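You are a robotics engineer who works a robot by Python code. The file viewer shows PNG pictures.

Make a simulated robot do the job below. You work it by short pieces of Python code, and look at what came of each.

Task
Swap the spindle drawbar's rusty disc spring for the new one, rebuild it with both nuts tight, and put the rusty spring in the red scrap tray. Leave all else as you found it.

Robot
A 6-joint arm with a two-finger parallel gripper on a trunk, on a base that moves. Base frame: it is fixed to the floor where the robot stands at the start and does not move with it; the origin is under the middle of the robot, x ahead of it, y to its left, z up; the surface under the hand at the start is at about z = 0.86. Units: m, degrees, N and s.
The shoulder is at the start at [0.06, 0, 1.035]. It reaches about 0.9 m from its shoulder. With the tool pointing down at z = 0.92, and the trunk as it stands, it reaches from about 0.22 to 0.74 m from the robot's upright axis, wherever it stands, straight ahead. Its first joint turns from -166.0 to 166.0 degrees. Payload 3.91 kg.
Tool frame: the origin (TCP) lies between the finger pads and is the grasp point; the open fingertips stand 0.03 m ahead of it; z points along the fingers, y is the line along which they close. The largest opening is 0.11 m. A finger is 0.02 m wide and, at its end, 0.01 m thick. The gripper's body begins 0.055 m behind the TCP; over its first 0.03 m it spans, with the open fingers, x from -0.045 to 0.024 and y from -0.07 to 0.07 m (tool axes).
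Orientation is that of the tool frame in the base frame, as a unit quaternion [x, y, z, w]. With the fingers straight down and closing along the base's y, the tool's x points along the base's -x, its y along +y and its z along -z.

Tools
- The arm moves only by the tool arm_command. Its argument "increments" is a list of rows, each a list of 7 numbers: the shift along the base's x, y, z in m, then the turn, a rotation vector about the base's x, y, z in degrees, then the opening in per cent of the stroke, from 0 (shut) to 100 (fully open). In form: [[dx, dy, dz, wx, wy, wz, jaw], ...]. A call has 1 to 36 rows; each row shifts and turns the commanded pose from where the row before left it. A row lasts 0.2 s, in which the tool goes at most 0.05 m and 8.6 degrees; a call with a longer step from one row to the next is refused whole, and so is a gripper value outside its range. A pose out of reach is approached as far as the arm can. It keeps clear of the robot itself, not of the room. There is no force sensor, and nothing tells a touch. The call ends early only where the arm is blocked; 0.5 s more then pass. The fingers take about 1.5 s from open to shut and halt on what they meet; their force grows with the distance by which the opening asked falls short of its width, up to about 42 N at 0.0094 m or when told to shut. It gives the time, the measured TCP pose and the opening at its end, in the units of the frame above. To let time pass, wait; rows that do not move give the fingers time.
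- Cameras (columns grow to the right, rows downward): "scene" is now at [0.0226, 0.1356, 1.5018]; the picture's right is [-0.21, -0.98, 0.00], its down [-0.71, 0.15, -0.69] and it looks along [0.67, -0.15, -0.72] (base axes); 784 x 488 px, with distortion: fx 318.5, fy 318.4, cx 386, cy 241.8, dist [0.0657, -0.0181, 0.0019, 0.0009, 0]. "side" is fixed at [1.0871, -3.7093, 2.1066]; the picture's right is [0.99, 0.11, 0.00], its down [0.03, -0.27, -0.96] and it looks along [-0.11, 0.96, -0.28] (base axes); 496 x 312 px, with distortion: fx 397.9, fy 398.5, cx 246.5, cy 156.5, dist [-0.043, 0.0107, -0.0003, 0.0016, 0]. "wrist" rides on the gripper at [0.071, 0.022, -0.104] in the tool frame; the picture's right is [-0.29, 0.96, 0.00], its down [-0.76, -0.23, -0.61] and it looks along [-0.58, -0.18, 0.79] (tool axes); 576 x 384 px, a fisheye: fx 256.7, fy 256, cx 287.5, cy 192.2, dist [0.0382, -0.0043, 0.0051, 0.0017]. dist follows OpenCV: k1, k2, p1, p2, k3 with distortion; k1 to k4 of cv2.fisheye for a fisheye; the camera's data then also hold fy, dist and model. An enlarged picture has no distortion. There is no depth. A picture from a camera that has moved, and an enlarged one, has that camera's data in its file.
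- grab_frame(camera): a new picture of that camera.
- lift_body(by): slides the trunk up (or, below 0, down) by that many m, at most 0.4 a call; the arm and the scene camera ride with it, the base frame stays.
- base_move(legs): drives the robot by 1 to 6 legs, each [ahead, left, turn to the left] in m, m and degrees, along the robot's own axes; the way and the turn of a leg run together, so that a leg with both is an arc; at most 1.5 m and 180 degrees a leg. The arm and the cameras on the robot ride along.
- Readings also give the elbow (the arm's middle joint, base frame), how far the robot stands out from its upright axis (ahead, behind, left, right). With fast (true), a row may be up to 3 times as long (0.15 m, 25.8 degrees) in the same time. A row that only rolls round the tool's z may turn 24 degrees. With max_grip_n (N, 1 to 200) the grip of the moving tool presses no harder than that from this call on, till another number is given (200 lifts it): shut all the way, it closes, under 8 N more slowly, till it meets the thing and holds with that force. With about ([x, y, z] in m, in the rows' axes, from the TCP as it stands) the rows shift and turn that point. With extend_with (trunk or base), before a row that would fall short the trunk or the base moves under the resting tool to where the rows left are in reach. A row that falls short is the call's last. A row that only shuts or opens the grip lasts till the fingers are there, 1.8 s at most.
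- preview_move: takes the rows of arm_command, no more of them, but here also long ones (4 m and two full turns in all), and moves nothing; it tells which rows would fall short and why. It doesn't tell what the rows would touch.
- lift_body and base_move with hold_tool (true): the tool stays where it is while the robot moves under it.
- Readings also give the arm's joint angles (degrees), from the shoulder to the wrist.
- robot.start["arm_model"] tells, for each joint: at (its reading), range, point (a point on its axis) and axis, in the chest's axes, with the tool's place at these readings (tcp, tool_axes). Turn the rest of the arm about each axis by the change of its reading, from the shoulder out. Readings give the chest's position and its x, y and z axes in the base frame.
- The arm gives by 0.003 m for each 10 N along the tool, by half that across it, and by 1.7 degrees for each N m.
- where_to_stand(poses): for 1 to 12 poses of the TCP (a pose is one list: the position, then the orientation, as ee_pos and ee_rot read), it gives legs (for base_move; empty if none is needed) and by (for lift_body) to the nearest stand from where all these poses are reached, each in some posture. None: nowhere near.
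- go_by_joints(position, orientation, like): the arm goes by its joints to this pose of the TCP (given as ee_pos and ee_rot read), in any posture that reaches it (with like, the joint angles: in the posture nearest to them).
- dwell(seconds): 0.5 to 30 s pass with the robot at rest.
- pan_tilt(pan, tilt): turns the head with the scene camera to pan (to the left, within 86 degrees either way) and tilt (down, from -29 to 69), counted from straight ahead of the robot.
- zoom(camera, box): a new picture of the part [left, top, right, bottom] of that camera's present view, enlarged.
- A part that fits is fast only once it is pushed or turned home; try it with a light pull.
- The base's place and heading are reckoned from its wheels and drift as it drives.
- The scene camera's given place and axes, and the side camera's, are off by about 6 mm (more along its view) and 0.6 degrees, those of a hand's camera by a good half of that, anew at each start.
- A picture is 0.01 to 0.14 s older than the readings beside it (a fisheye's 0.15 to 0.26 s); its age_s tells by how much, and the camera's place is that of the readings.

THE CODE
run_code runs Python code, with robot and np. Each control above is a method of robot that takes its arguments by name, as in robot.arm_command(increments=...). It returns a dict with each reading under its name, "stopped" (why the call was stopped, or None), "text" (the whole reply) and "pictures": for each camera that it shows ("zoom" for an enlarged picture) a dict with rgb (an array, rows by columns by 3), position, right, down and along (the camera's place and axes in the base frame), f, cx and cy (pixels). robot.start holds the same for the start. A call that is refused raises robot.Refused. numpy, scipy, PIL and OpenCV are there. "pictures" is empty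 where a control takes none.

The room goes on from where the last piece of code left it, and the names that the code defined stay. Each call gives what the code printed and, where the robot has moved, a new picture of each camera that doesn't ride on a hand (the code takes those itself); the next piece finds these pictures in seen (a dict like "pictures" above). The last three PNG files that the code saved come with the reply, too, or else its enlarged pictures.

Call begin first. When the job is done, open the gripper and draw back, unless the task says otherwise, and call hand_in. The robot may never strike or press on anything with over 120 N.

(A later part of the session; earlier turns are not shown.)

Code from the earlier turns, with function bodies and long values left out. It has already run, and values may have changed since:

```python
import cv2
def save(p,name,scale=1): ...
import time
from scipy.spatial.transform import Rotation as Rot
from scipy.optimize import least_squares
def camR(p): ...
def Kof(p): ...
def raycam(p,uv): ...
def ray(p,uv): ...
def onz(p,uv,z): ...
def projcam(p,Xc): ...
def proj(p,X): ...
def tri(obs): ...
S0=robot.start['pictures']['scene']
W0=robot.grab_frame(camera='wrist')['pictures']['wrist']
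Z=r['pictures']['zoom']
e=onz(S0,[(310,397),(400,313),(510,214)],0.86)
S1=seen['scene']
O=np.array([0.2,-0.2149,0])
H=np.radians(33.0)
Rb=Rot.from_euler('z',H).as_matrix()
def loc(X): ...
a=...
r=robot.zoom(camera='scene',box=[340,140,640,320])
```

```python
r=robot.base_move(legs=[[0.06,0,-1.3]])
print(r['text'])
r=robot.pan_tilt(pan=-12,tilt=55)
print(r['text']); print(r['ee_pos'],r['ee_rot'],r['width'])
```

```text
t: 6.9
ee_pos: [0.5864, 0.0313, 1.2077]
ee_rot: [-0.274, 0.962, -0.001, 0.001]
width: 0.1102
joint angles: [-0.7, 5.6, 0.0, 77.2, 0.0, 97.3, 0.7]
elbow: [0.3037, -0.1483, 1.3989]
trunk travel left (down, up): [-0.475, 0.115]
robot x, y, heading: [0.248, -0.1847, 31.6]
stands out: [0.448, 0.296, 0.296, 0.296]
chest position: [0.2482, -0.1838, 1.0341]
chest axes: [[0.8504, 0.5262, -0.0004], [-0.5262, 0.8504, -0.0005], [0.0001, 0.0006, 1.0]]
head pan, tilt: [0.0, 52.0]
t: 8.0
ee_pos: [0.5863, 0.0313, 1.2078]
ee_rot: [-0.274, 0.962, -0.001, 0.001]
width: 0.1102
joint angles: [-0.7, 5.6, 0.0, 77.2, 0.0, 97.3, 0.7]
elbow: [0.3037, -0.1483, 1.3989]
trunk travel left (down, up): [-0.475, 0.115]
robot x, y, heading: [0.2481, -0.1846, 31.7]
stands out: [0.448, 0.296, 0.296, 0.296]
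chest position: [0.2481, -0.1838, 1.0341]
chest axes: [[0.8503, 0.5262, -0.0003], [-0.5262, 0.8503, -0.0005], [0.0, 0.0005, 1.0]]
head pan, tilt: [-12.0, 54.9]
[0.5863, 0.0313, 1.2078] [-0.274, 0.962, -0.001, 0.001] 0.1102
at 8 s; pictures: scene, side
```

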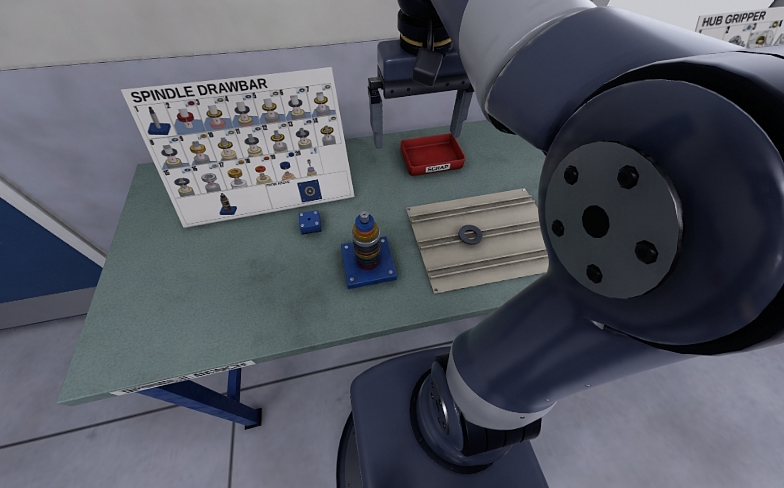

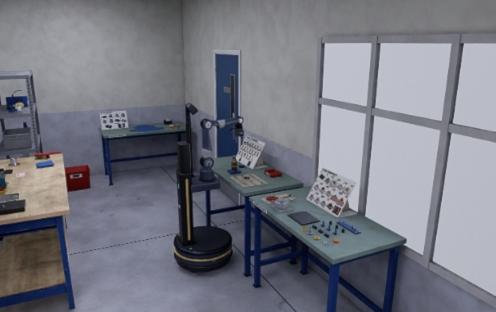

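```python
O=np.array([0.248,-0.1846,0]); H=np.radians(31.7); Rb=Rot.from_euler('z',H).as_matrix()
RD=Rot.from_quat([0,1,0,0]).as_matrix()
def Lp(p):
    q=dict(p); q['position']=(np.array(p['position'])-O)@Rb
    for k in ('right','down','along'): q[k]=np.array(p[k])@Rb
    return q
def Ry(yaw,tilt=0,side=0):
    return Rot.from_euler('z',yaw,degrees=True).as_matrix()@Rot.from_euler('y',-tilt,degrees=True).as_matrix()@Rot.from_euler('x',side,degrees=True).as_matrix()@RD
class St: pass
st=St()
def upd(r):
    st.r=r; st.p=(np.array(r['ee_pos'])-O)@Rb; st.R=Rb.T@Rot.from_quat(r['ee_rot']).as_matrix(); st.w=r['width']; st.j=r['joint angles']
    M=st.R@RD.T; st.yaw=np.degrees(np.arctan2(M[1,0],M[0,0]))
upd(r)
st.cp=st.p.copy(); st.cR=st.R.copy(); st.jaw=100; st.cyaw=st.yaw
def show(tag=''):
    e=np.degrees(Rot.from_matrix(st.R@st.cR.T).as_rotvec())
    print(tag,'t%.1f'%st.r['t'],'p',st.p,'err mm',np.round((st.p-st.cp)*1e3,1),'yaw %.1f'%st.yaw,'rerr',np.round(e,2),'w %.1f'%(st.w*1e3),'j7',st.j[-1],'STOP '+str(st.r['stopped']) if st.r['stopped'] else '')
def send(rows,**kw):
    # rows in local frame
    for i in range(0,len(rows),36):
        ch=rows[i:i+36]
        inc=[[*map(float,Rb@np.array(q[:3])),*map(float,Rb@np.array(q[3:6])),float(q[6])] for q in ch]
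        r=robot.arm_command(increments=inc,**kw); upd(r)
        for q in ch:
            st.cp=st.cp+np.array(q[:3]); st.cR=Rot.from_rotvec(np.radians(q[3:6])).as_matrix()@st.cR; st.jaw=q[6]
        if r['stopped']:
            print('STOPPED',r['text']); raise RuntimeError('stopped')
    return r
def move(p=None,yaw=None,tilt=0,side=0,jaw=None,v=0.03,w=8,hold=1,quiet=False,**kw):
    p=st.cp.copy() if p is None else np.array(p,float)
    if yaw is None: yaw=st.cyaw
    jaw=st.jaw if jaw is None else jaw
    # interpolate yaw explicitly, the rest by the short way
    R1=Ry(yaw,tilt,side); dy=yaw-st.cyaw
    Rz=lambda a:Rot.from_euler('z',a,degrees=True).as_matrix()
    rest=Rot.from_matrix(Rz(-dy)@R1@st.cR.T).as_rotvec()
    dp=p-st.cp
    n=int(max(1,np.ceil(np.linalg.norm(dp)/v-1e-9),np.ceil(np.hypot(dy,np.degrees(np.linalg.norm(rest)))/w-1e-9)))
    rows=[];Rp=st.cR
    for i in range(1,n+1):
        Rn=Rz(dy*i/n)@Rot.from_rotvec(rest*i/n).as_matrix()@st.cR
        rows.append([*(dp/n),*np.degrees(Rot.from_matrix(Rn@Rp.T).as_rotvec()),jaw]);Rp=Rn
    rows+=[[0,0,0,0,0,0,jaw]]*hold
    st.cyaw=yaw
    send(rows,**kw)
    if not quiet: show()
def grab(cam='wrist'): return Lp(robot.grab_frame(camera=cam)['pictures'][cam])
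def zoomat(cam,X,half=48,full=None):
    full=full or grab(cam); u,v=proj(full,X)[0]; h,w=full['rgb'].shape[:2]
    hx=half; hy=half if cam=='wrist' else half*488/784
    u=np.clip(u,hx,w-hx); v=np.clip(v,hy,h-hy)
    return Lp(robot.zoom(camera=cam,box=[int(round(u-hx)),int(round(v-hy)),int(round(u+hx)),int(round(v+hy))])['pictures']['zoom'])
show()
move([0.37,0.09,1.15],0)
W=grab(); save(W,'a.png',2)
Z=zoomat('wrist',[0.39,0.1,0.96],70,W); save(Z,'b.png',2)
print(st.r['text'])
```

```text
t8.0 p [0.4013 0.0059 1.2078] err mm [0. 0. 0.] yaw 0.1 rerr [0. 0. 0.] w 110.2 j7 0.7 
 t10.0 p [0.3718 0.0893 1.1495] err mm [ 1.8 -0.7 -0.5] yaw 0.1 rerr [-0.14 -0.08  0.1 ] w 110.2 j7 15.8 
t: 10.0
ee_pos: [0.5174, 0.0867, 1.1495]
ee_rot: [-0.274, 0.962, -0.001, 0.001]
width: 0.1102
joint angles: [-15.8, 3.1, 0.0, 89.5, 0.0, 87.4, 15.8]
elbow: [0.292, -0.1574, 1.3962]
joints allow a turn about the tool's z of: [150.0, -180.0]
trunk travel left (down, up): [-0.475, 0.115]
robot x, y, heading: [0.248, -0.1846, 31.7]
stands out: [0.42, 0.296, 0.296, 0.296]
chest position: [0.248, -0.1837, 1.0341]
chest axes: [[0.8503, 0.5262, -0.0002], [-0.5262, 0.8503, -0.0006], [-0.0002, 0.0006, 1.0]]
head pan, tilt: [-12.0, 54.9]
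at 10 s; pictures: scene, side, a.png, b.png
```

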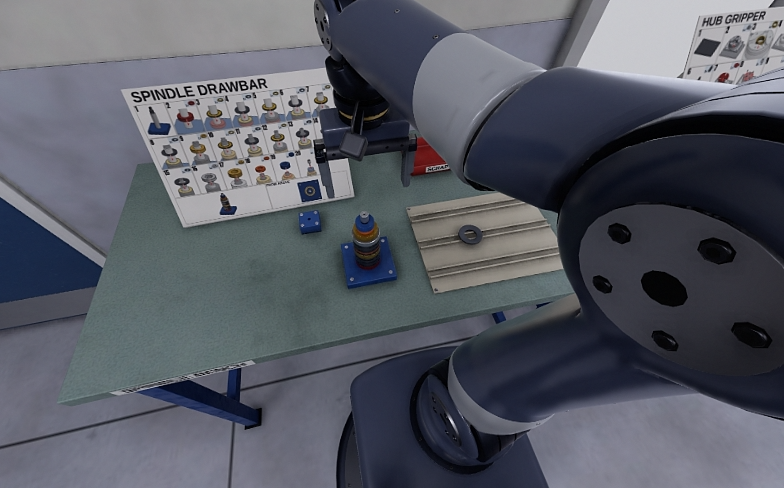

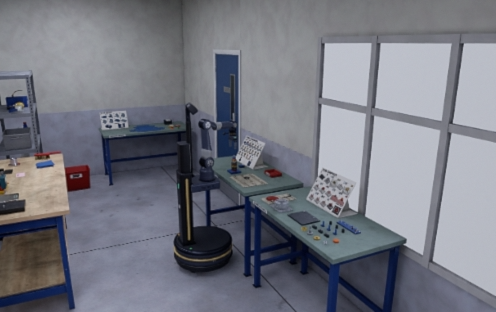

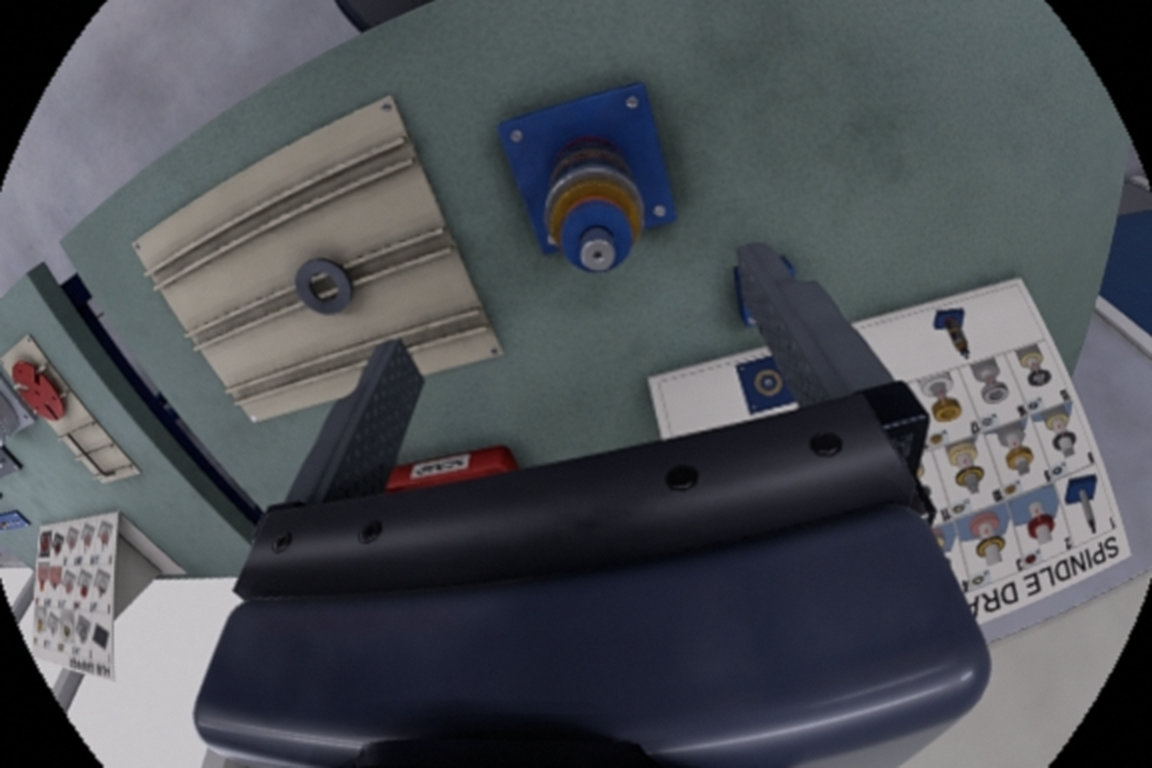

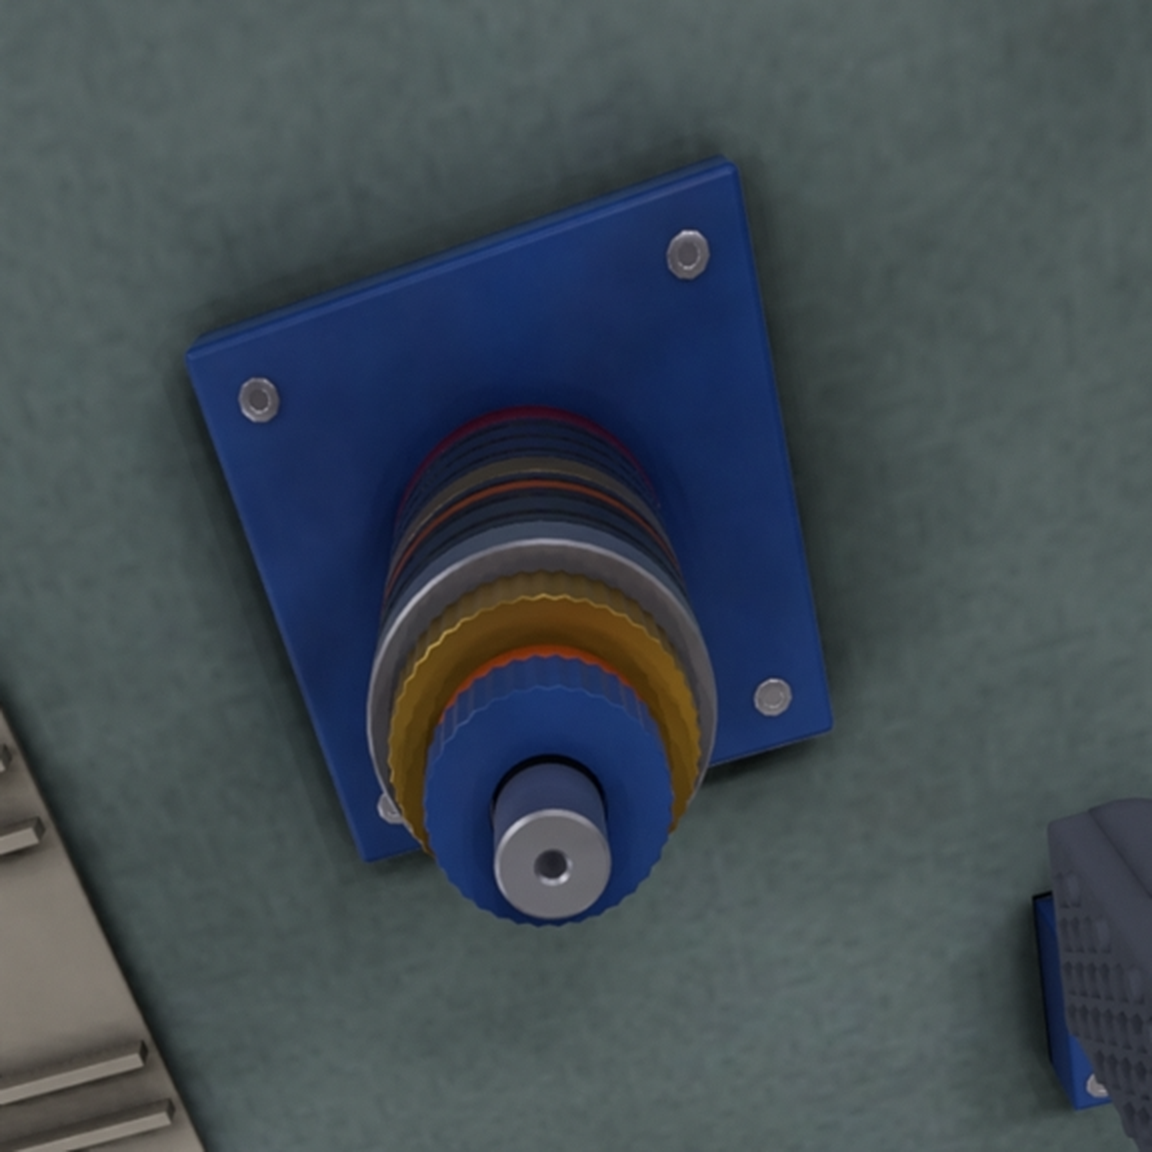

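```python
for i in range(3):
    upd(robot.dwell(seconds=0.6)); show()
W=grab(); print(W['position'], st.R.T@(W['position']-st.p)); print(st.R.T@camR(W))
S=grab('scene')
guess={}
for n,a,b in [('pNL',(350.5,279),(688,254)),('pNR',(391,273),(259,399)),('pFL',(346.5,247.5),(772,696)),('pin',(364,216),(552,865))]:
    guess[n]=tri([(S,a),(Z,np.array(b)/2-0.25)]); print(n,guess[n])
for n,b in [('mNL',(387,107)),('mNR',(139,246)),('mFL',(494,351)),('mFR',(254,417))]:
    guess[n]=onz(W,np.array(b)/2,0.864); print(n,guess[n])
print(onz(S,(310,218.5),0.885))
```

```text
t10.6 p [0.3717 0.089  1.1492] err mm [ 1.7 -1.  -0.8] yaw 0.1 rerr [-0.14 -0.08  0.1 ] w 110.2 j7 15.8 
 t11.2 p [0.3717 0.089  1.1492] err mm [ 1.7 -1.  -0.8] yaw 0.1 rerr [-0.14 -0.08  0.1 ] w 110.2 j7 15.8 
 t11.8 p [0.3717 0.089  1.1492] err mm [ 1.7 -1.  -0.8] yaw 0.1 rerr [-0.14 -0.08  0.1 ] w 110.2 j7 15.8 
[0.3015 0.1109 1.254 ] [ 0.07    0.0218 -0.105 ]
[[-0.291  -0.7603 -0.5808]
 [ 0.9567 -0.2323 -0.1752]
 [-0.0017 -0.6066  0.795 ]]
pNL [0.3522 0.1412 0.881 ]
pNR [0.3517 0.0541 0.8768]
pFL [0.4379 0.1398 0.8775]
pin [0.3953 0.0968 1.032 ]
mNL [ 0.2975 -0.0341  0.864 ]
mNR [ 0.2964 -0.3396  0.864 ]
mFL [ 0.5289 -0.0357  0.864 ]
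mFR [ 0.5261 -0.3428  0.864 ]
[0.5366 0.2172 0.885 ]
at 12 s; pictures: scene, side
```

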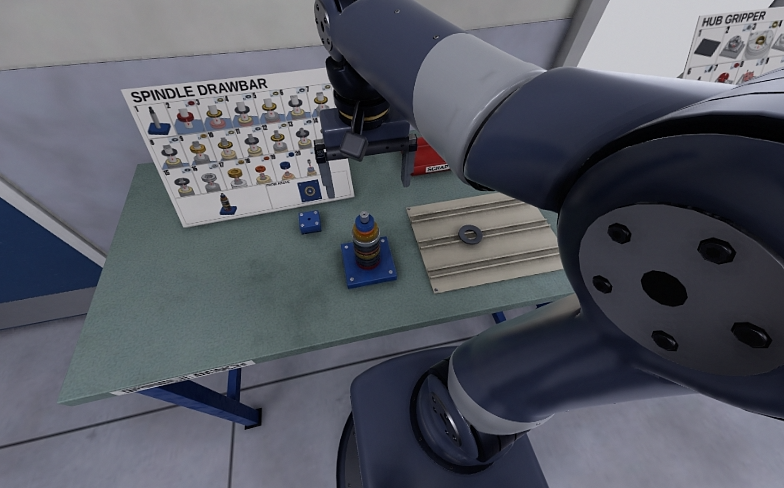

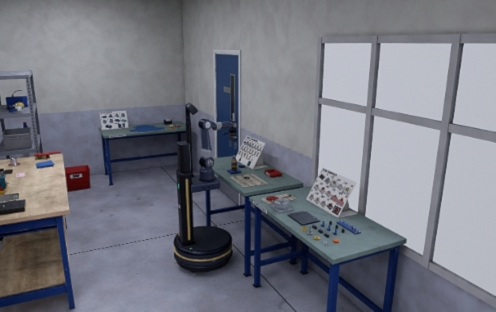

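```python
views=[]
LM={'pNL':[0.352,0.141,0.878],'pNR':[0.352,0.054,0.878],'pFL':[0.438,0.14,0.878],'pFR':[0.438,0.054,0.878],'pin':[0.395,0.097,1.032]}
def take(names,half=24):
    W=grab(); v=dict(W=W,p=st.p.copy(),R=st.R.copy(),cp=st.cp.copy(),cR=st.cR.copy(),j=st.j,z={})
    for n in names:
        uv=proj(W,LM[n])[0]
        if 30<uv[0]<546 and 25<uv[1]<260: v['z'][n]=zoomat('wrist',LM[n],half,W)
    views.append(v); return v
poses=[([0.395,0.097,1.11],0),([0.395,0.097,1.11],60),([0.395,0.097,1.11],120),([0.395,0.097,1.11],170),([0.395,0.097,1.11],90),([0.395,0.097,1.11],-50),([0.395,0.097,1.11],-100),([0.395,0.097,1.11],-145),([0.395,0.097,1.11],-20)]
for p,y in poses:
    move(p,y,hold=2); take(list(LM),30)
def ortho(p,c,half,n=200):
    g=(np.arange(n)-(n-1)/2)/n*2*half
    A,B=np.meshgrid(g,g) # image: right=-y, up=+x
    X=np.c_[c[0]-B.ravel(),c[1]-A.ravel(),np.full(n*n,c[2])]
    uv=proj(p,X).astype(np.float32)
    return cv2.remap(p['rgb'],uv[:,0].reshape(n,n),uv[:,1].reshape(n,n),cv2.INTER_CUBIC)
rows=[]
for n in LM:
    rows.append(np.hstack([ortho(v['z'][n],LM[n],0.014,160) if n in v['z'] else np.zeros((160,160,3),np.uint8) for v in views]))
save(np.vstack(rows),'a.png')
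```

```text
t12.7 p [0.3972 0.0943 1.1088] err mm [ 2.2 -2.7 -1.2] yaw 0.1 rerr [-0.14 -0.08  0.1 ] w 110.2 j7 15.5 
 t14.8 p [0.3977 0.0978 1.1106] err mm [2.7 0.8 0.6] yaw 59.9 rerr [-0.25  0.06 -0.08] w 110.2 j7 -43.9 
 t16.9 p [0.3965 0.096  1.1094] err mm [ 1.5 -1.  -0.6] yaw 120.0 rerr [-0.49 -0.15 -0.05] w 110.2 j7 -104.0 
 t18.9 p [0.3974 0.0956 1.111 ] err mm [ 2.4 -1.4  1. ] yaw 169.9 rerr [-0.47  0.06 -0.14] w 110.2 j7 -153.9 
 t21.4 p [0.3969 0.0963 1.1083] err mm [ 1.9 -0.7 -1.7] yaw 89.8 rerr [-0.26 -0.01 -0.21] w 110.2 j7 -73.9 
 t25.5 p [0.3972 0.0961 1.108 ] err mm [ 2.2 -0.9 -2. ] yaw -50.1 rerr [ 0.15  0.17 -0.12] w 110.2 j7 65.7 
 t27.4 p [0.3966 0.0959 1.1099] err mm [ 1.6 -1.1 -0.1] yaw -100.2 rerr [-0.12 -0.3  -0.19] w 110.2 j7 116.1 
 t29.3 p [0.3965 0.0964 1.1094] err mm [ 1.5 -0.6 -0.6] yaw -144.9 rerr [-0.22 -0.24  0.14] w 110.2 j7 161.0 
 t33.0 p [0.398  0.0934 1.1102] err mm [ 3.  -3.6  0.2] yaw -19.9 rerr [-0.1   0.05  0.12] w 110.2 j7 35.4
at 33 s; pictures: scene, side, a.png
```

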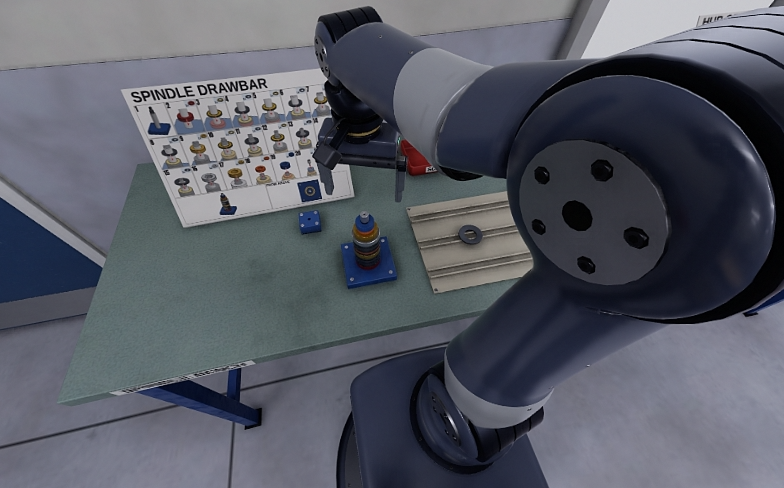

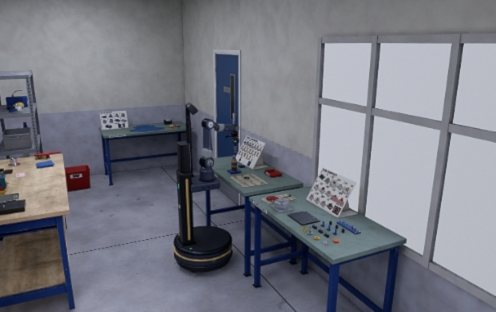

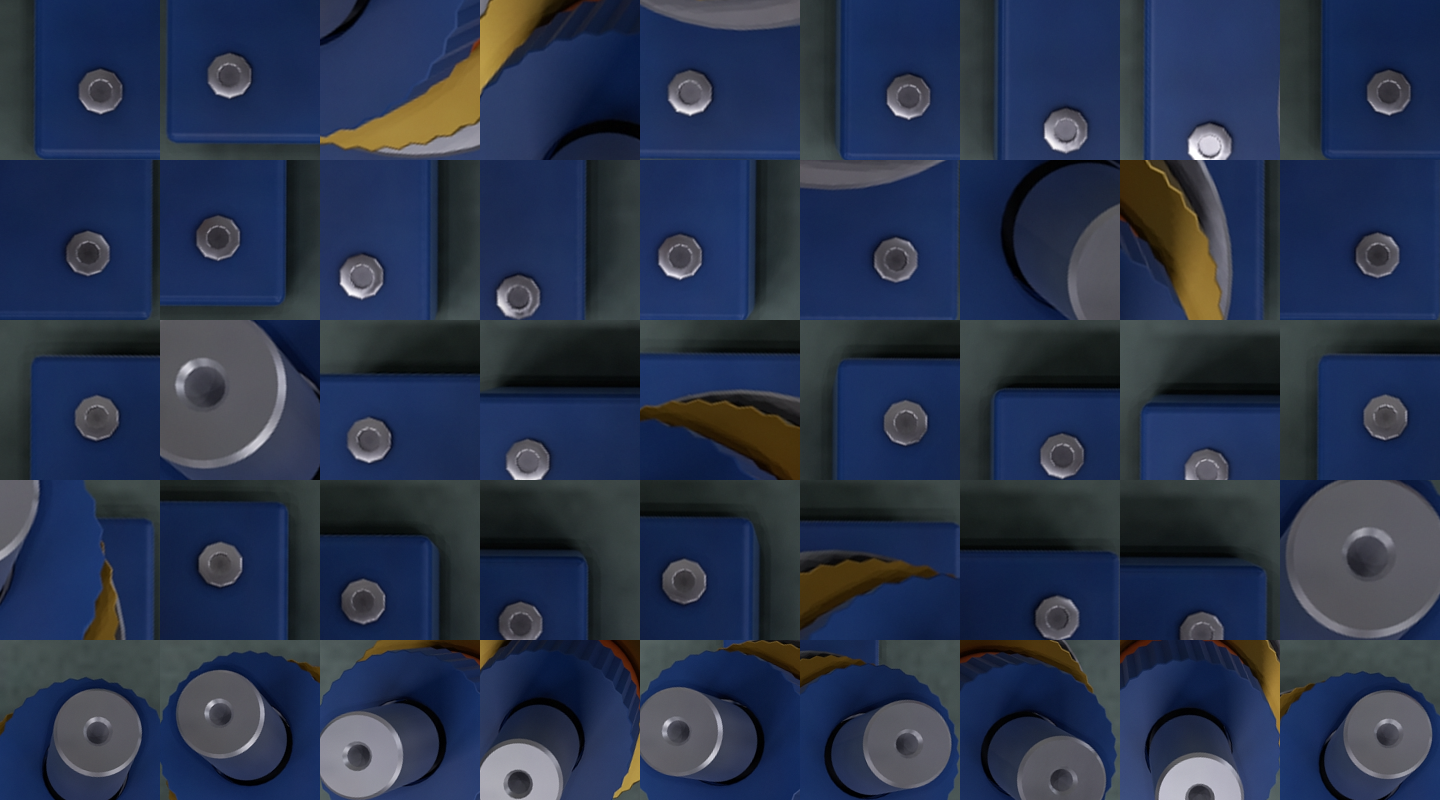

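```python
LM={'pNL':[0.347,0.141,0.878],'pNR':[0.347,0.054,0.878],'pFL':[0.434,0.141,0.878],'pFR':[0.434,0.054,0.878],'pin':[0.391,0.097,1.032],
 'mNL':[0.294,-0.032,0.864],'mNR':[0.294,-0.338,0.864],'mFL':[0.526,-0.033,0.864],'mFR':[0.524,-0.34,0.864]}
poses=[([0.33,0.10,1.12],0,0),([0.44,0.0,1.12],0,0),([0.46,0.19,1.12],0,0),([0.42,0.10,1.20],0,0),([0.40,0.10,1.12],0,25),([0.36,-0.10,1.12],0,0),([0.40,-0.22,1.12],0,0),([0.50,-0.2,1.12],0,0)]
for p,y,t in poses:
    move(p,y,t,hold=3); take(list(LM),30)
rows=[]
for n in LM:
    rows.append(np.hstack([ortho(v['z'][n],LM[n],0.016,110) if n in v['z'] else np.zeros((110,110,3),np.uint8) for v in views[9:]]))
save(np.vstack(rows),'a.png'); save(views[-2]['W'],'b.png',2)
```

```text
t34.3 p [0.3286 0.0978 1.1203] err mm [-1.4 -2.2  0.3] yaw -0.1 rerr [ 0.24  0.41 -0.12] w 110.2 j7 19.6 
 t36.6 p [ 0.4398 -0.0025  1.1207] err mm [-0.2 -2.5  0.7] yaw -0.0 rerr [ 0.35  0.38 -0.01] w 110.2 j7 -0.8 
 t39.3 p [0.4607 0.1884 1.1194] err mm [ 0.7 -1.6 -0.6] yaw -0.0 rerr [ 0.35  0.38 -0.01] w 110.2 j7 24.9 
 t41.0 p [0.4204 0.0981 1.199 ] err mm [ 0.4 -1.9 -1. ] yaw -0.0 rerr [ 0.35  0.38 -0.01] w 110.2 j7 14.9 
 t42.5 p [0.4014 0.0995 1.1193] err mm [ 1.4 -0.5 -0.7] yaw -0.1 rerr [ 0.08  0.26 -0.08] w 110.2 j7 24.8 
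 t45.4 p [ 0.3622 -0.1025  1.1201] err mm [ 2.2 -2.5  0.1] yaw -0.0 rerr [ 0.14  0.08 -0.01] w 110.2 j7 -19.0 
 t47.0 p [ 0.4017 -0.2213  1.1196] err mm [ 1.7 -1.3 -0.4] yaw -0.0 rerr [ 0.14  0.08 -0.01] w 110.2 j7 -33.0 
 t48.9 p [ 0.5036 -0.201   1.1208] err mm [ 3.6 -1.   0.8] yaw -0.1 rerr [ 0.14  0.08 -0.12] w 110.2 j7 -24.5
at 49 s; pictures: scene, side, a.png, b.png
```

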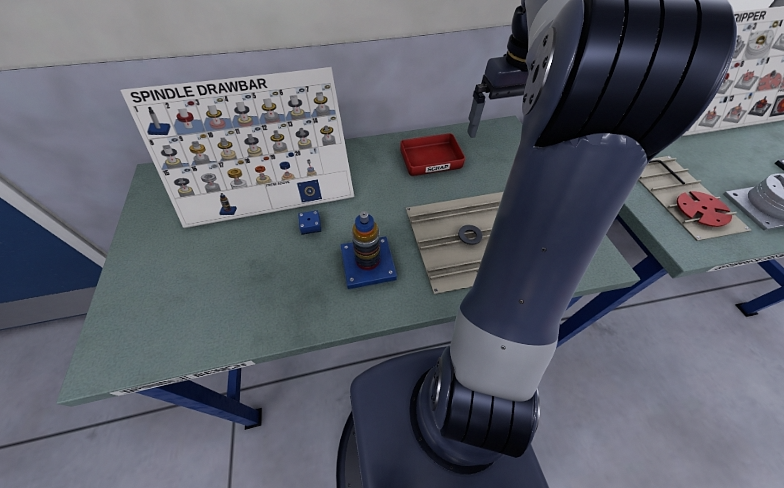

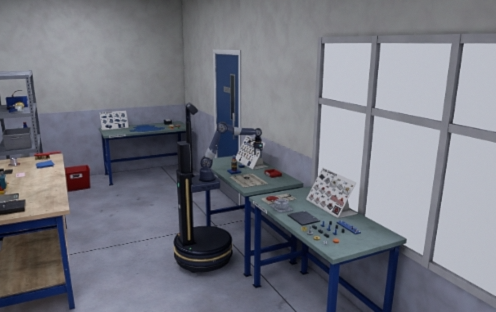

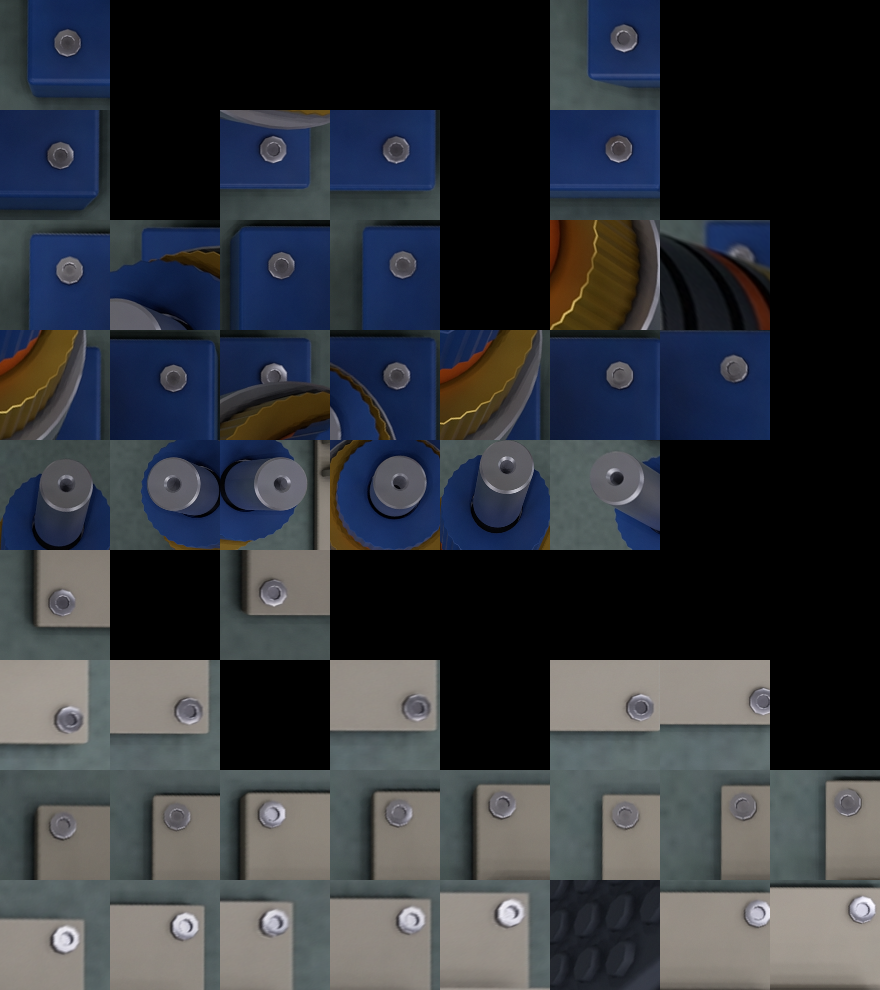

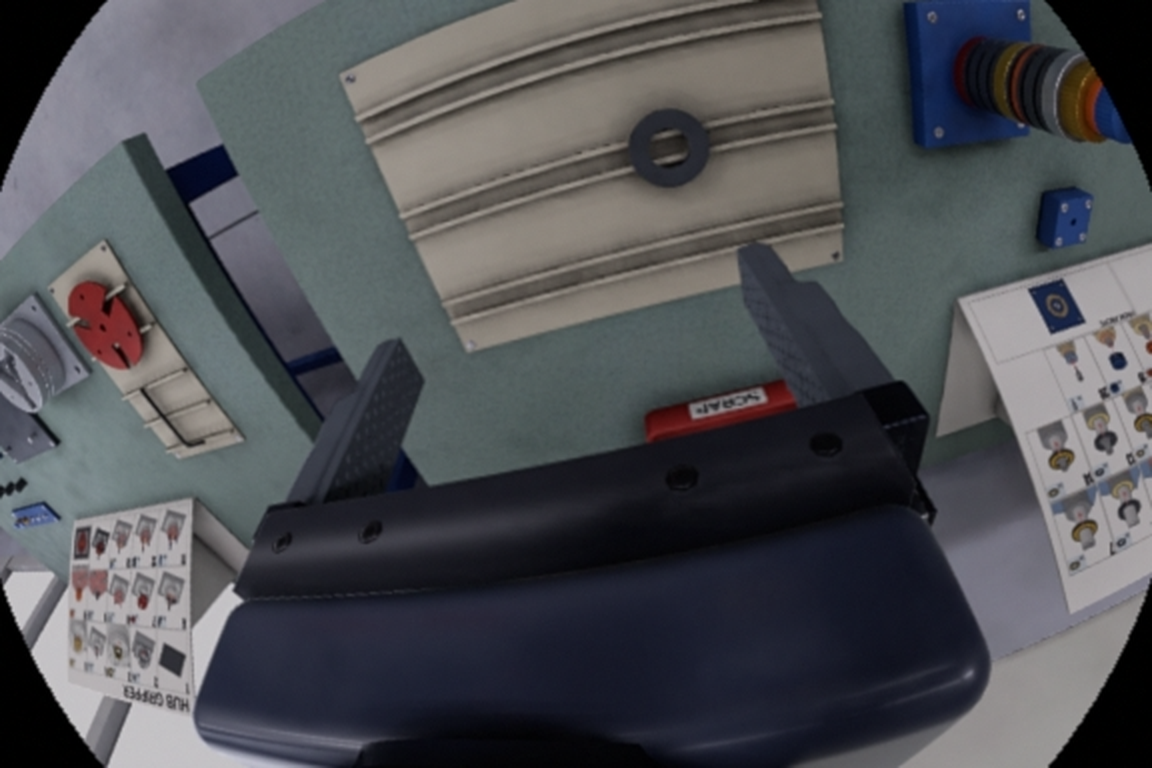

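```python
from scipy import ndimage as ndi, optimize as opt
def circ_score_fn(img,sig=1.0):
    f=img.astype(np.float32)
    gx=np.stack([ndi.gaussian_filter(f[...,k],sig,order=(0,1)) for k in range(3)],-1)
    gy=np.stack([ndi.gaussian_filter(f[...,k],sig,order=(1,0)) for k in range(3)],-1)
    return gx,gy
def findcircle(p,c,r0,r1,search,res=0.0001,cap=6,arc=None,sig=1.0):
    half=search+r1+0.001; n=int(2*half/res); img=ortho(p,c,half,n); s=2*half/n
    gx,gy=circ_score_fn(img,sig)
    th=np.linspace(0,2*np.pi,120,endpoint=False) if arc is None else np.radians(np.linspace(*arc,120))
    # angle counted in local xy: image x=-y, image y=-x
    ux,uy=-np.sin(th),-np.cos(th)
    def sc(x,y,r):
        X=np.asarray(x)[...,None]+np.asarray(r)[...,None]*ux; Y=np.asarray(y)[...,None]+np.asarray(r)[...,None]*uy
        t=0
        for k in range(3):
            a=ndi.map_coordinates(gx[...,k],[Y,X],order=1);b=ndi.map_coordinates(gy[...,k],[Y,X],order=1)
            t=t+(a*ux+b*uy)**2
        t=np.sqrt(t); return (t/(t+cap)).mean(-1)
    m=(n-1)/2; g=np.arange(-search/s,search/s+1,2.0); rr=np.arange(r0/s,r1/s+.01,1.5)
    X,Y,Rr=np.meshgrid(m+g,m+g,rr,indexing='ij'); S_=sc(X,Y,Rr); i=np.unravel_index(S_.argmax(),S_.shape)
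    x0=np.array([X[i],Y[i],Rr[i]])
    o=opt.minimize(lambda q:-sc(q[:1],q[1:2],q[2:3])[0],x0,method='Nelder-Mead',options=dict(xatol=.02,fatol=1e-5,initial_simplex=x0+np.vstack([np.zeros(3),np.eye(3)])))
    x,y,r=o.x; C=np.array([c[0]-(y-m)*s,c[1]-(x-m)*s,c[2]])
    dbg=img.copy(); cv2.circle(dbg,(int(x*16),int(y*16)),int(r*16),(0,255,0),1,cv2.LINE_AA,4)
    return C,r*s,-o.fun,dbg
obs=[];tiles=[]
t0=time.time()
for i,v in enumerate(views):
    for n,Z in v['z'].items():
        if n=='pin': C,r_,s_,d=findcircle(Z,LM[n],0.0068,0.0072,0.009,res=0.00016)
        else: C,r_,s_,d=findcircle(Z,LM[n],0.0036,0.004,0.013 if n[0]=='m' else 0.009,res=0.0002)
        obs.append(dict(i=i,n=n,C=C,r=r_,s=s_,d=raycam(Z,proj(Z,C))[0]))
        d=cv2.resize(d,(110,110),interpolation=cv2.INTER_AREA); cv2.putText(d,'%d %.2f'%(len(obs)-1,s_),(2,12),0,0.4,(255,255,0)); tiles.append(d)
print(time.time()-t0)
while len(tiles)%13: tiles.append(np.zeros((110,110,3),np.uint8))
save(np.vstack([np.hstack(tiles[i:i+13]) for i in range(0,len(tiles),13)]),'a.png')
print([round(o['r']*1e3,2) for o in obs if o['n']=='pin'])
```

```text
33.69103527069092
[np.float64(7.41), np.float64(7.44), np.float64(7.21), np.float64(7.15), np.float64(7.41), np.float64(7.16), np.float64(7.15), np.float64(7.1), np.float64(7.44), np.float64(7.14), np.float64(7.51), np.float64(7.31), np.float64(6.6), np.float64(7.41), np.float64(7.28)]
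at 49 s; pictures: a.png
```

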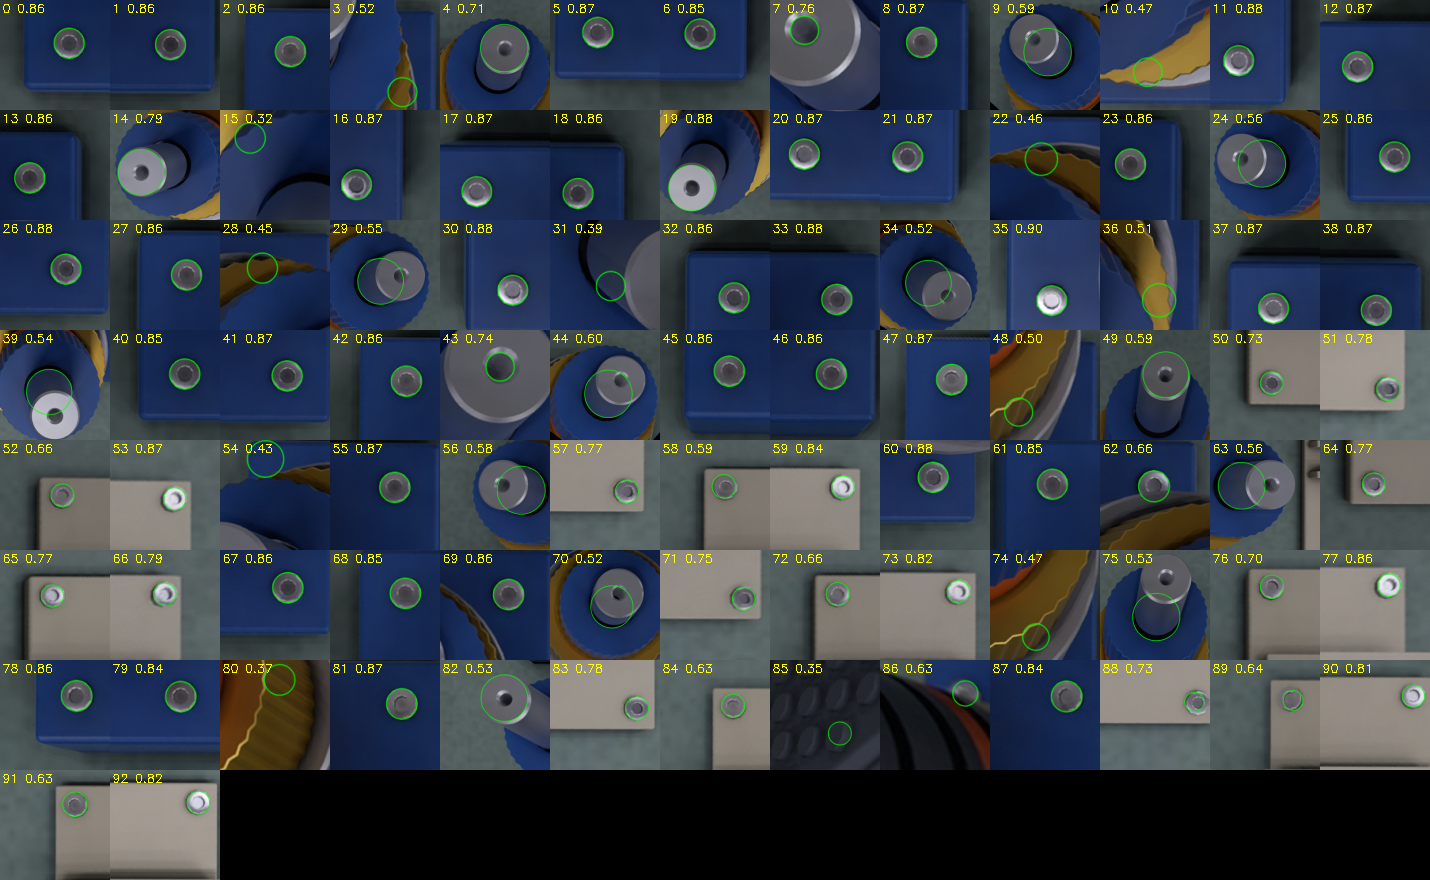

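```python
tiles=[]
for o in obs:
    if o['n']=='pin':
        Z=views[o['i']]['z']['pin']
        C,r_,s_,d=findcircle(Z,LM['pin'],0.0018,0.0021,0.010,res=0.00012)
        C,r_,s_,d=findcircle(Z,C,0.0076,0.0079,0.0005,res=0.00008,cap=2)
        o.update(C=C,r=r_,s=s_,d=raycam(Z,proj(Z,C))[0]); tiles.append(cv2.resize(d,(240,240),interpolation=cv2.INTER_AREA))
save(np.vstack([np.hstack(tiles[i:i+5]) for i in range(0,15,5)]),'a.png')
print([round(float(o['r'])*1e3,2) for o in obs if o['n']=='pin'])
good=[o for k,o in enumerate(obs) if (o['n']=='pin') or (o['n'][0]=='p' and o['s']>0.82) or (o['n'][0]=='m' and o['s']>0.55)]
names=list(LM)
# nominal mount: rotation from readings (mean), position as given
Rm0=Rot.from_matrix(np.array([v['R'].T@camR(v['W']) for v in views])).mean().as_matrix()
tms=np.array([v['R'].T@(v['W']['position']-v['p']) for v in views]); print(tms.mean(0),tms.std(0))
print(np.degrees([Rot.from_matrix(Rm0.T@v['R'].T@camR(v['W'])).as_rotvec() for v in views]).std(0))
tm0=tms.mean(0)
def rv(x): return Rot.from_rotvec(x).as_matrix()
def unpack(x):
    return x[:3],x[3:6],{n:x[6+3*k:9+3*k] for k,n in enumerate(names)},x[6+3*len(names):].reshape(-1,6)
def res(x,sp=0.0007,sr=np.radians(0.2)):
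    dt,dr,P,dv=unpack(x); out=[]
    Rm=Rm0@rv(dr); tm=tm0+dt
    cams=[]
    for v,q in zip(views,dv):
        R=rv(q[3:])@v['R']; cams.append((v['p']+q[:3]+R@tm,R@Rm))
    for o in good:
        c,R=cams[o['i']]; d=(P[o['n']]-c)@R; L_=np.linalg.norm(d)
        out+=list((d/L_-o['d'])*L_/(0.0001 if o['n'][0]=='p' else 0.0003))
    out+=list((dv[:,:3]/sp).ravel())+list((dv[:,3:]/sr).ravel())+list(dt/0.004)+list(dr/np.radians(0.5))
    return np.array(out)
x0=np.r_[np.zeros(6),np.ravel([LM[n] for n in names]),np.zeros(6*len(views))]
sol=least_squares(res,x0,loss='soft_l1',f_scale=2,x_scale=0.001)
dt,dr,P,dv=unpack(sol.x); sd=np.sqrt(np.diag(np.linalg.inv(sol.jac.T@sol.jac)))
print('dt',dt*1e3,sd[:3]*1e3,'dr',np.degrees(dr),np.degrees(sd[3:6]))
for k,n in enumerate(names): print(n,P[n],sd[6+3*k:9+3*k]*1e3)
print('centre',np.mean([P[n] for n in names[:4]],0))
for v,q in zip(views,dv): print(np.round(q[:3]*1e3,2),np.round(np.degrees(q[3:]),2),' true-cmd',np.round((v['p']+q[:3]-v['cp'])*1e3,2),np.round(np.degrees(Rot.from_matrix(rv(q[3:])@v['R']@v['cR'].T).as_rotvec()),2))
print('rms',np.sqrt(np.mean(res(sol.x)[:3*len(good)]**2)))
```

```text
[7.74, 7.76, 7.74, 7.58, 7.8, 7.76, 7.78, 7.7, 7.78, 7.68, 7.8, 7.76, 7.79, 7.84, 7.84]
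[ 0.0712  0.0214 -0.1051] [0.0012 0.0011 0.0007]
[0.0875 0.0896 0.0885]
dt [ 6.2772  4.9692 -3.0577] [0.36   0.3271 1.7808] dr [-0.1238 -0.0546 -0.2834] [0.0671 0.0956 0.1064]
pNL [0.346  0.1415 0.8779] [0.3986 0.3718 1.8638]
pNR [0.3459 0.0557 0.8779] [0.3633 0.3301 1.8539]
pFL [0.4318 0.1415 0.8778] [0.3902 0.3457 1.8595]
pFR [0.4317 0.0556 0.8779] [0.343  0.3166 1.8657]
pin [0.3888 0.0986 1.0349] [0.2653 0.236  1.7664]
mNL [ 0.2909 -0.0335  0.8612] [0.541  0.7897 2.2162]
mNR [ 0.2906 -0.3481  0.8622] [0.9872 1.1639 2.1162]
mFL [ 0.5269 -0.0336  0.861 ] [0.5133 0.4961 1.917 ]
mFR [ 0.5269 -0.3503  0.8605] [1.0352 1.1445 2.0949]
centre [0.3889 0.0986 0.8779]
[0.29 0.56 0.96] [ 0.09  0.16 -0.08]  true-cmd [ 2.53 -2.1  -0.24] [-0.05  0.08  0.02]
[-0.66 -0.49 -0.3 ] [ 0.01 -0.05  0.  ]  true-cmd [2.07 0.31 0.3 ] [-0.24  0.   -0.07]
[ 1.56 -0.19 -0.52] [ 0.03  0.08 -0.1 ]  true-cmd [ 3.05 -1.21 -1.12] [-0.46 -0.07 -0.15]
[-0.6  -0.05 -0.56] [ 0.03 -0.13  0.06]  true-cmd [ 1.84 -1.43  0.44] [-0.44 -0.07 -0.08]
[-0.96  0.12  0.52] [-0.    0.12  0.26]  true-cmd [ 0.96 -0.58 -1.18] [-0.26  0.1   0.05]
[-0.61  0.06  0.38] [ 0.02 -0.11  0.09]  true-cmd [ 1.56 -0.8  -1.62] [ 0.17  0.06 -0.02]
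[ 0.26  0.38 -0.26] [-0.06  0.02 -0.06]  true-cmd [ 1.83 -0.7  -0.36] [-0.17 -0.28 -0.26]
[-0.24 -0.1  -0.03] [ 0.05 -0.09 -0.07]  true-cmd [ 1.29 -0.68 -0.63] [-0.18 -0.32  0.07]
[-0.71  1.62 -0.16] [ 0.13  0.09 -0.03]  true-cmd [ 2.34 -2.01  0.04] [0.03 0.14 0.09]
[1.71 1.17 0.33] [ 0.02 -0.12  0.18]  true-cmd [ 0.34 -1.02  0.63] [0.25 0.29 0.06]
[ 1.48 -0.79  0.23] [-0.21 -0.08 -0.1 ]  true-cmd [ 1.3  -3.27  0.93] [ 0.13  0.3  -0.11]
[-0.78 -0.1   0.1 ] [-0.11 -0.03 -0.01]  true-cmd [-0.04 -1.69 -0.5 ] [ 0.24  0.35 -0.03]
[ 0.66 -0.49 -0.55] [-0.07 -0.05 -0.05]  true-cmd [ 1.05 -2.35 -1.55] [ 0.27  0.33 -0.06]
[-0.21 -0.93  0.02] [-0.03  0.01  0.01]  true-cmd [ 1.18 -1.4  -0.68] [ 0.05  0.26 -0.07]
[ 0.39 -0.21  0.35] [-0.   -0.05 -0.07]  true-cmd [ 2.56 -2.72  0.45] [ 0.14  0.03 -0.09]
[-0.24  0.11  0.08] [ 0.04 -0.07 -0.07]  true-cmd [ 1.41 -1.16 -0.32] [ 0.18  0.01 -0.08]
[-0.18 -0.1  -0.51] [-0.07  0.08  0.1 ]  true-cmd [ 3.42 -1.12  0.29] [ 0.07  0.16 -0.03]
rms 0.2999169600952723
at 49 s; pictures: a.png
```

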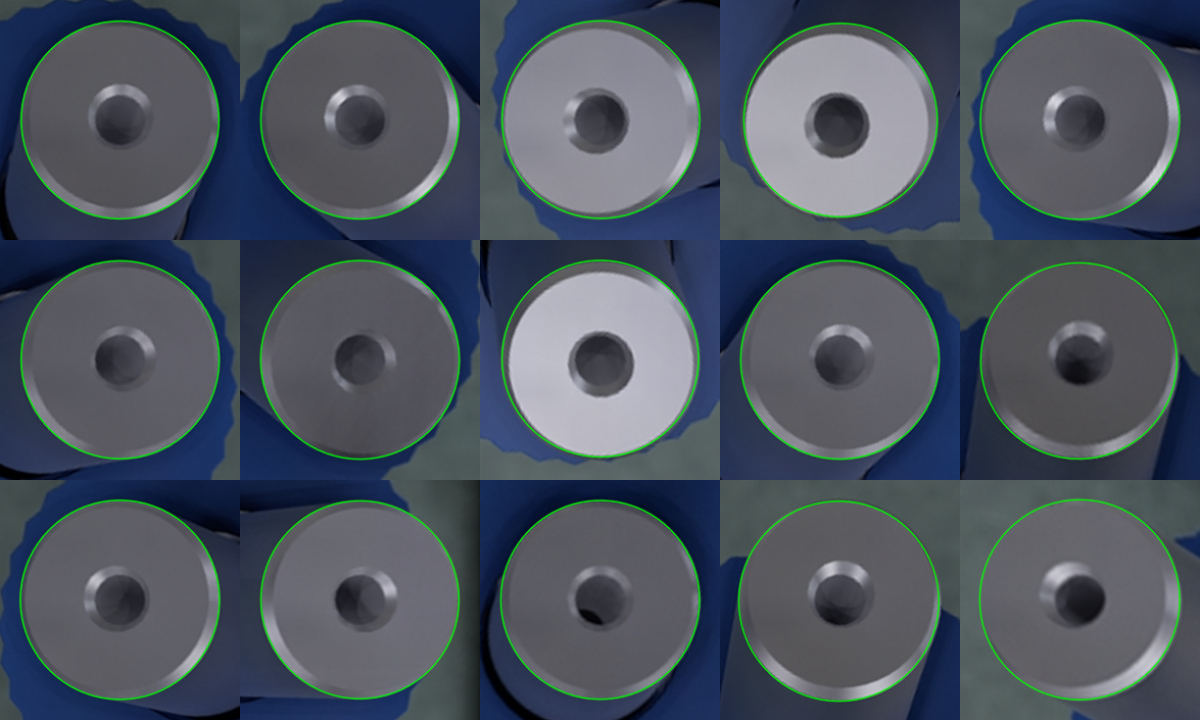

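```python
Rm=Rm0@rv(dr); tm=tm0+dt
LM.update({n:P[n].copy() for n in names})
AX=np.array([0.38885,0.0986])
def setpose(Z,c,R):
    Z=dict(Z); Z['position']=np.array(c); Z['right'],Z['down'],Z['along']=R[:,0],R[:,1],R[:,2]; return Z
def intool(Z): return setpose(Z,tm,Rm)
def inworld(Z,p=None,R=None):
    p=st.p if p is None else p; R=st.R if R is None else R
    return setpose(Z,p+R@tm,R@Rm)
def wz(X,half=30,tool=False,p=None,R=None):
    base=dict(W0); full=intool(base) if tool else inworld(base,p,R)
    u,v=proj(full,X)[0]; u=np.clip(u,half,576-half); v=np.clip(v,half,384-half)
    Z=robot.zoom(camera='wrist',box=[int(round(u-half)),int(round(v-half)),int(round(u-half))+2*half,int(round(v-half))+2*half])['pictures']['zoom']
    return intool(Z) if tool else inworld(Z,p,R)
move([0.42,-0.15,1.05],0,hold=2)
fv=[]
for jaw in (100,55,15):
    move(jaw=jaw,hold=3); 
    fv.append((st.w,[wz([0,s*st.w/2,0.022],30,tool=True) for s in (-1,1)]))
def mark(Z,pts,col=(0,255,0),r=3):
    im=Z['rgb'].copy() if isinstance(Z,dict) else Z
    for u,v in proj(Z,pts): cv2.circle(im,(int(round(u)),int(round(v))),r,col,1)
    return im
rows=[]
for k,s in enumerate((-1,1)):
    rows.append(np.hstack([mark(zs[k],[[x,s*(w/2+t),z] for x in(-.01,.01) for t in (0,0.01) for z in (0.03,0.02)]) for w,zs in fv]))
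save(np.vstack(rows),'a.png')
```

```text
t50.3 p [ 0.421  -0.1502  1.0503] err mm [ 1.  -0.2  0.3] yaw -0.0 rerr [ 0.11 -0.03 -0.01] w 110.2 j7 -22.6 
 t51.1 p [ 0.4211 -0.1503  1.0503] err mm [ 1.1 -0.3  0.3] yaw -0.1 rerr [ 0.14  0.08 -0.12] w 110.2 j7 -22.6 
 t52.7 p [ 0.421  -0.1498  1.0506] err mm [1.  0.2 0.6] yaw -0.0 rerr [ 0.14  0.08 -0.01] w 60.7 j7 -22.5 
 t54.3 p [ 0.4212 -0.1501  1.0503] err mm [ 1.2 -0.1  0.3] yaw -0.0 rerr [ 0.17  0.19 -0.01] w 16.4 j7 -22.5
at 54 s; pictures: scene, side, a.png
```

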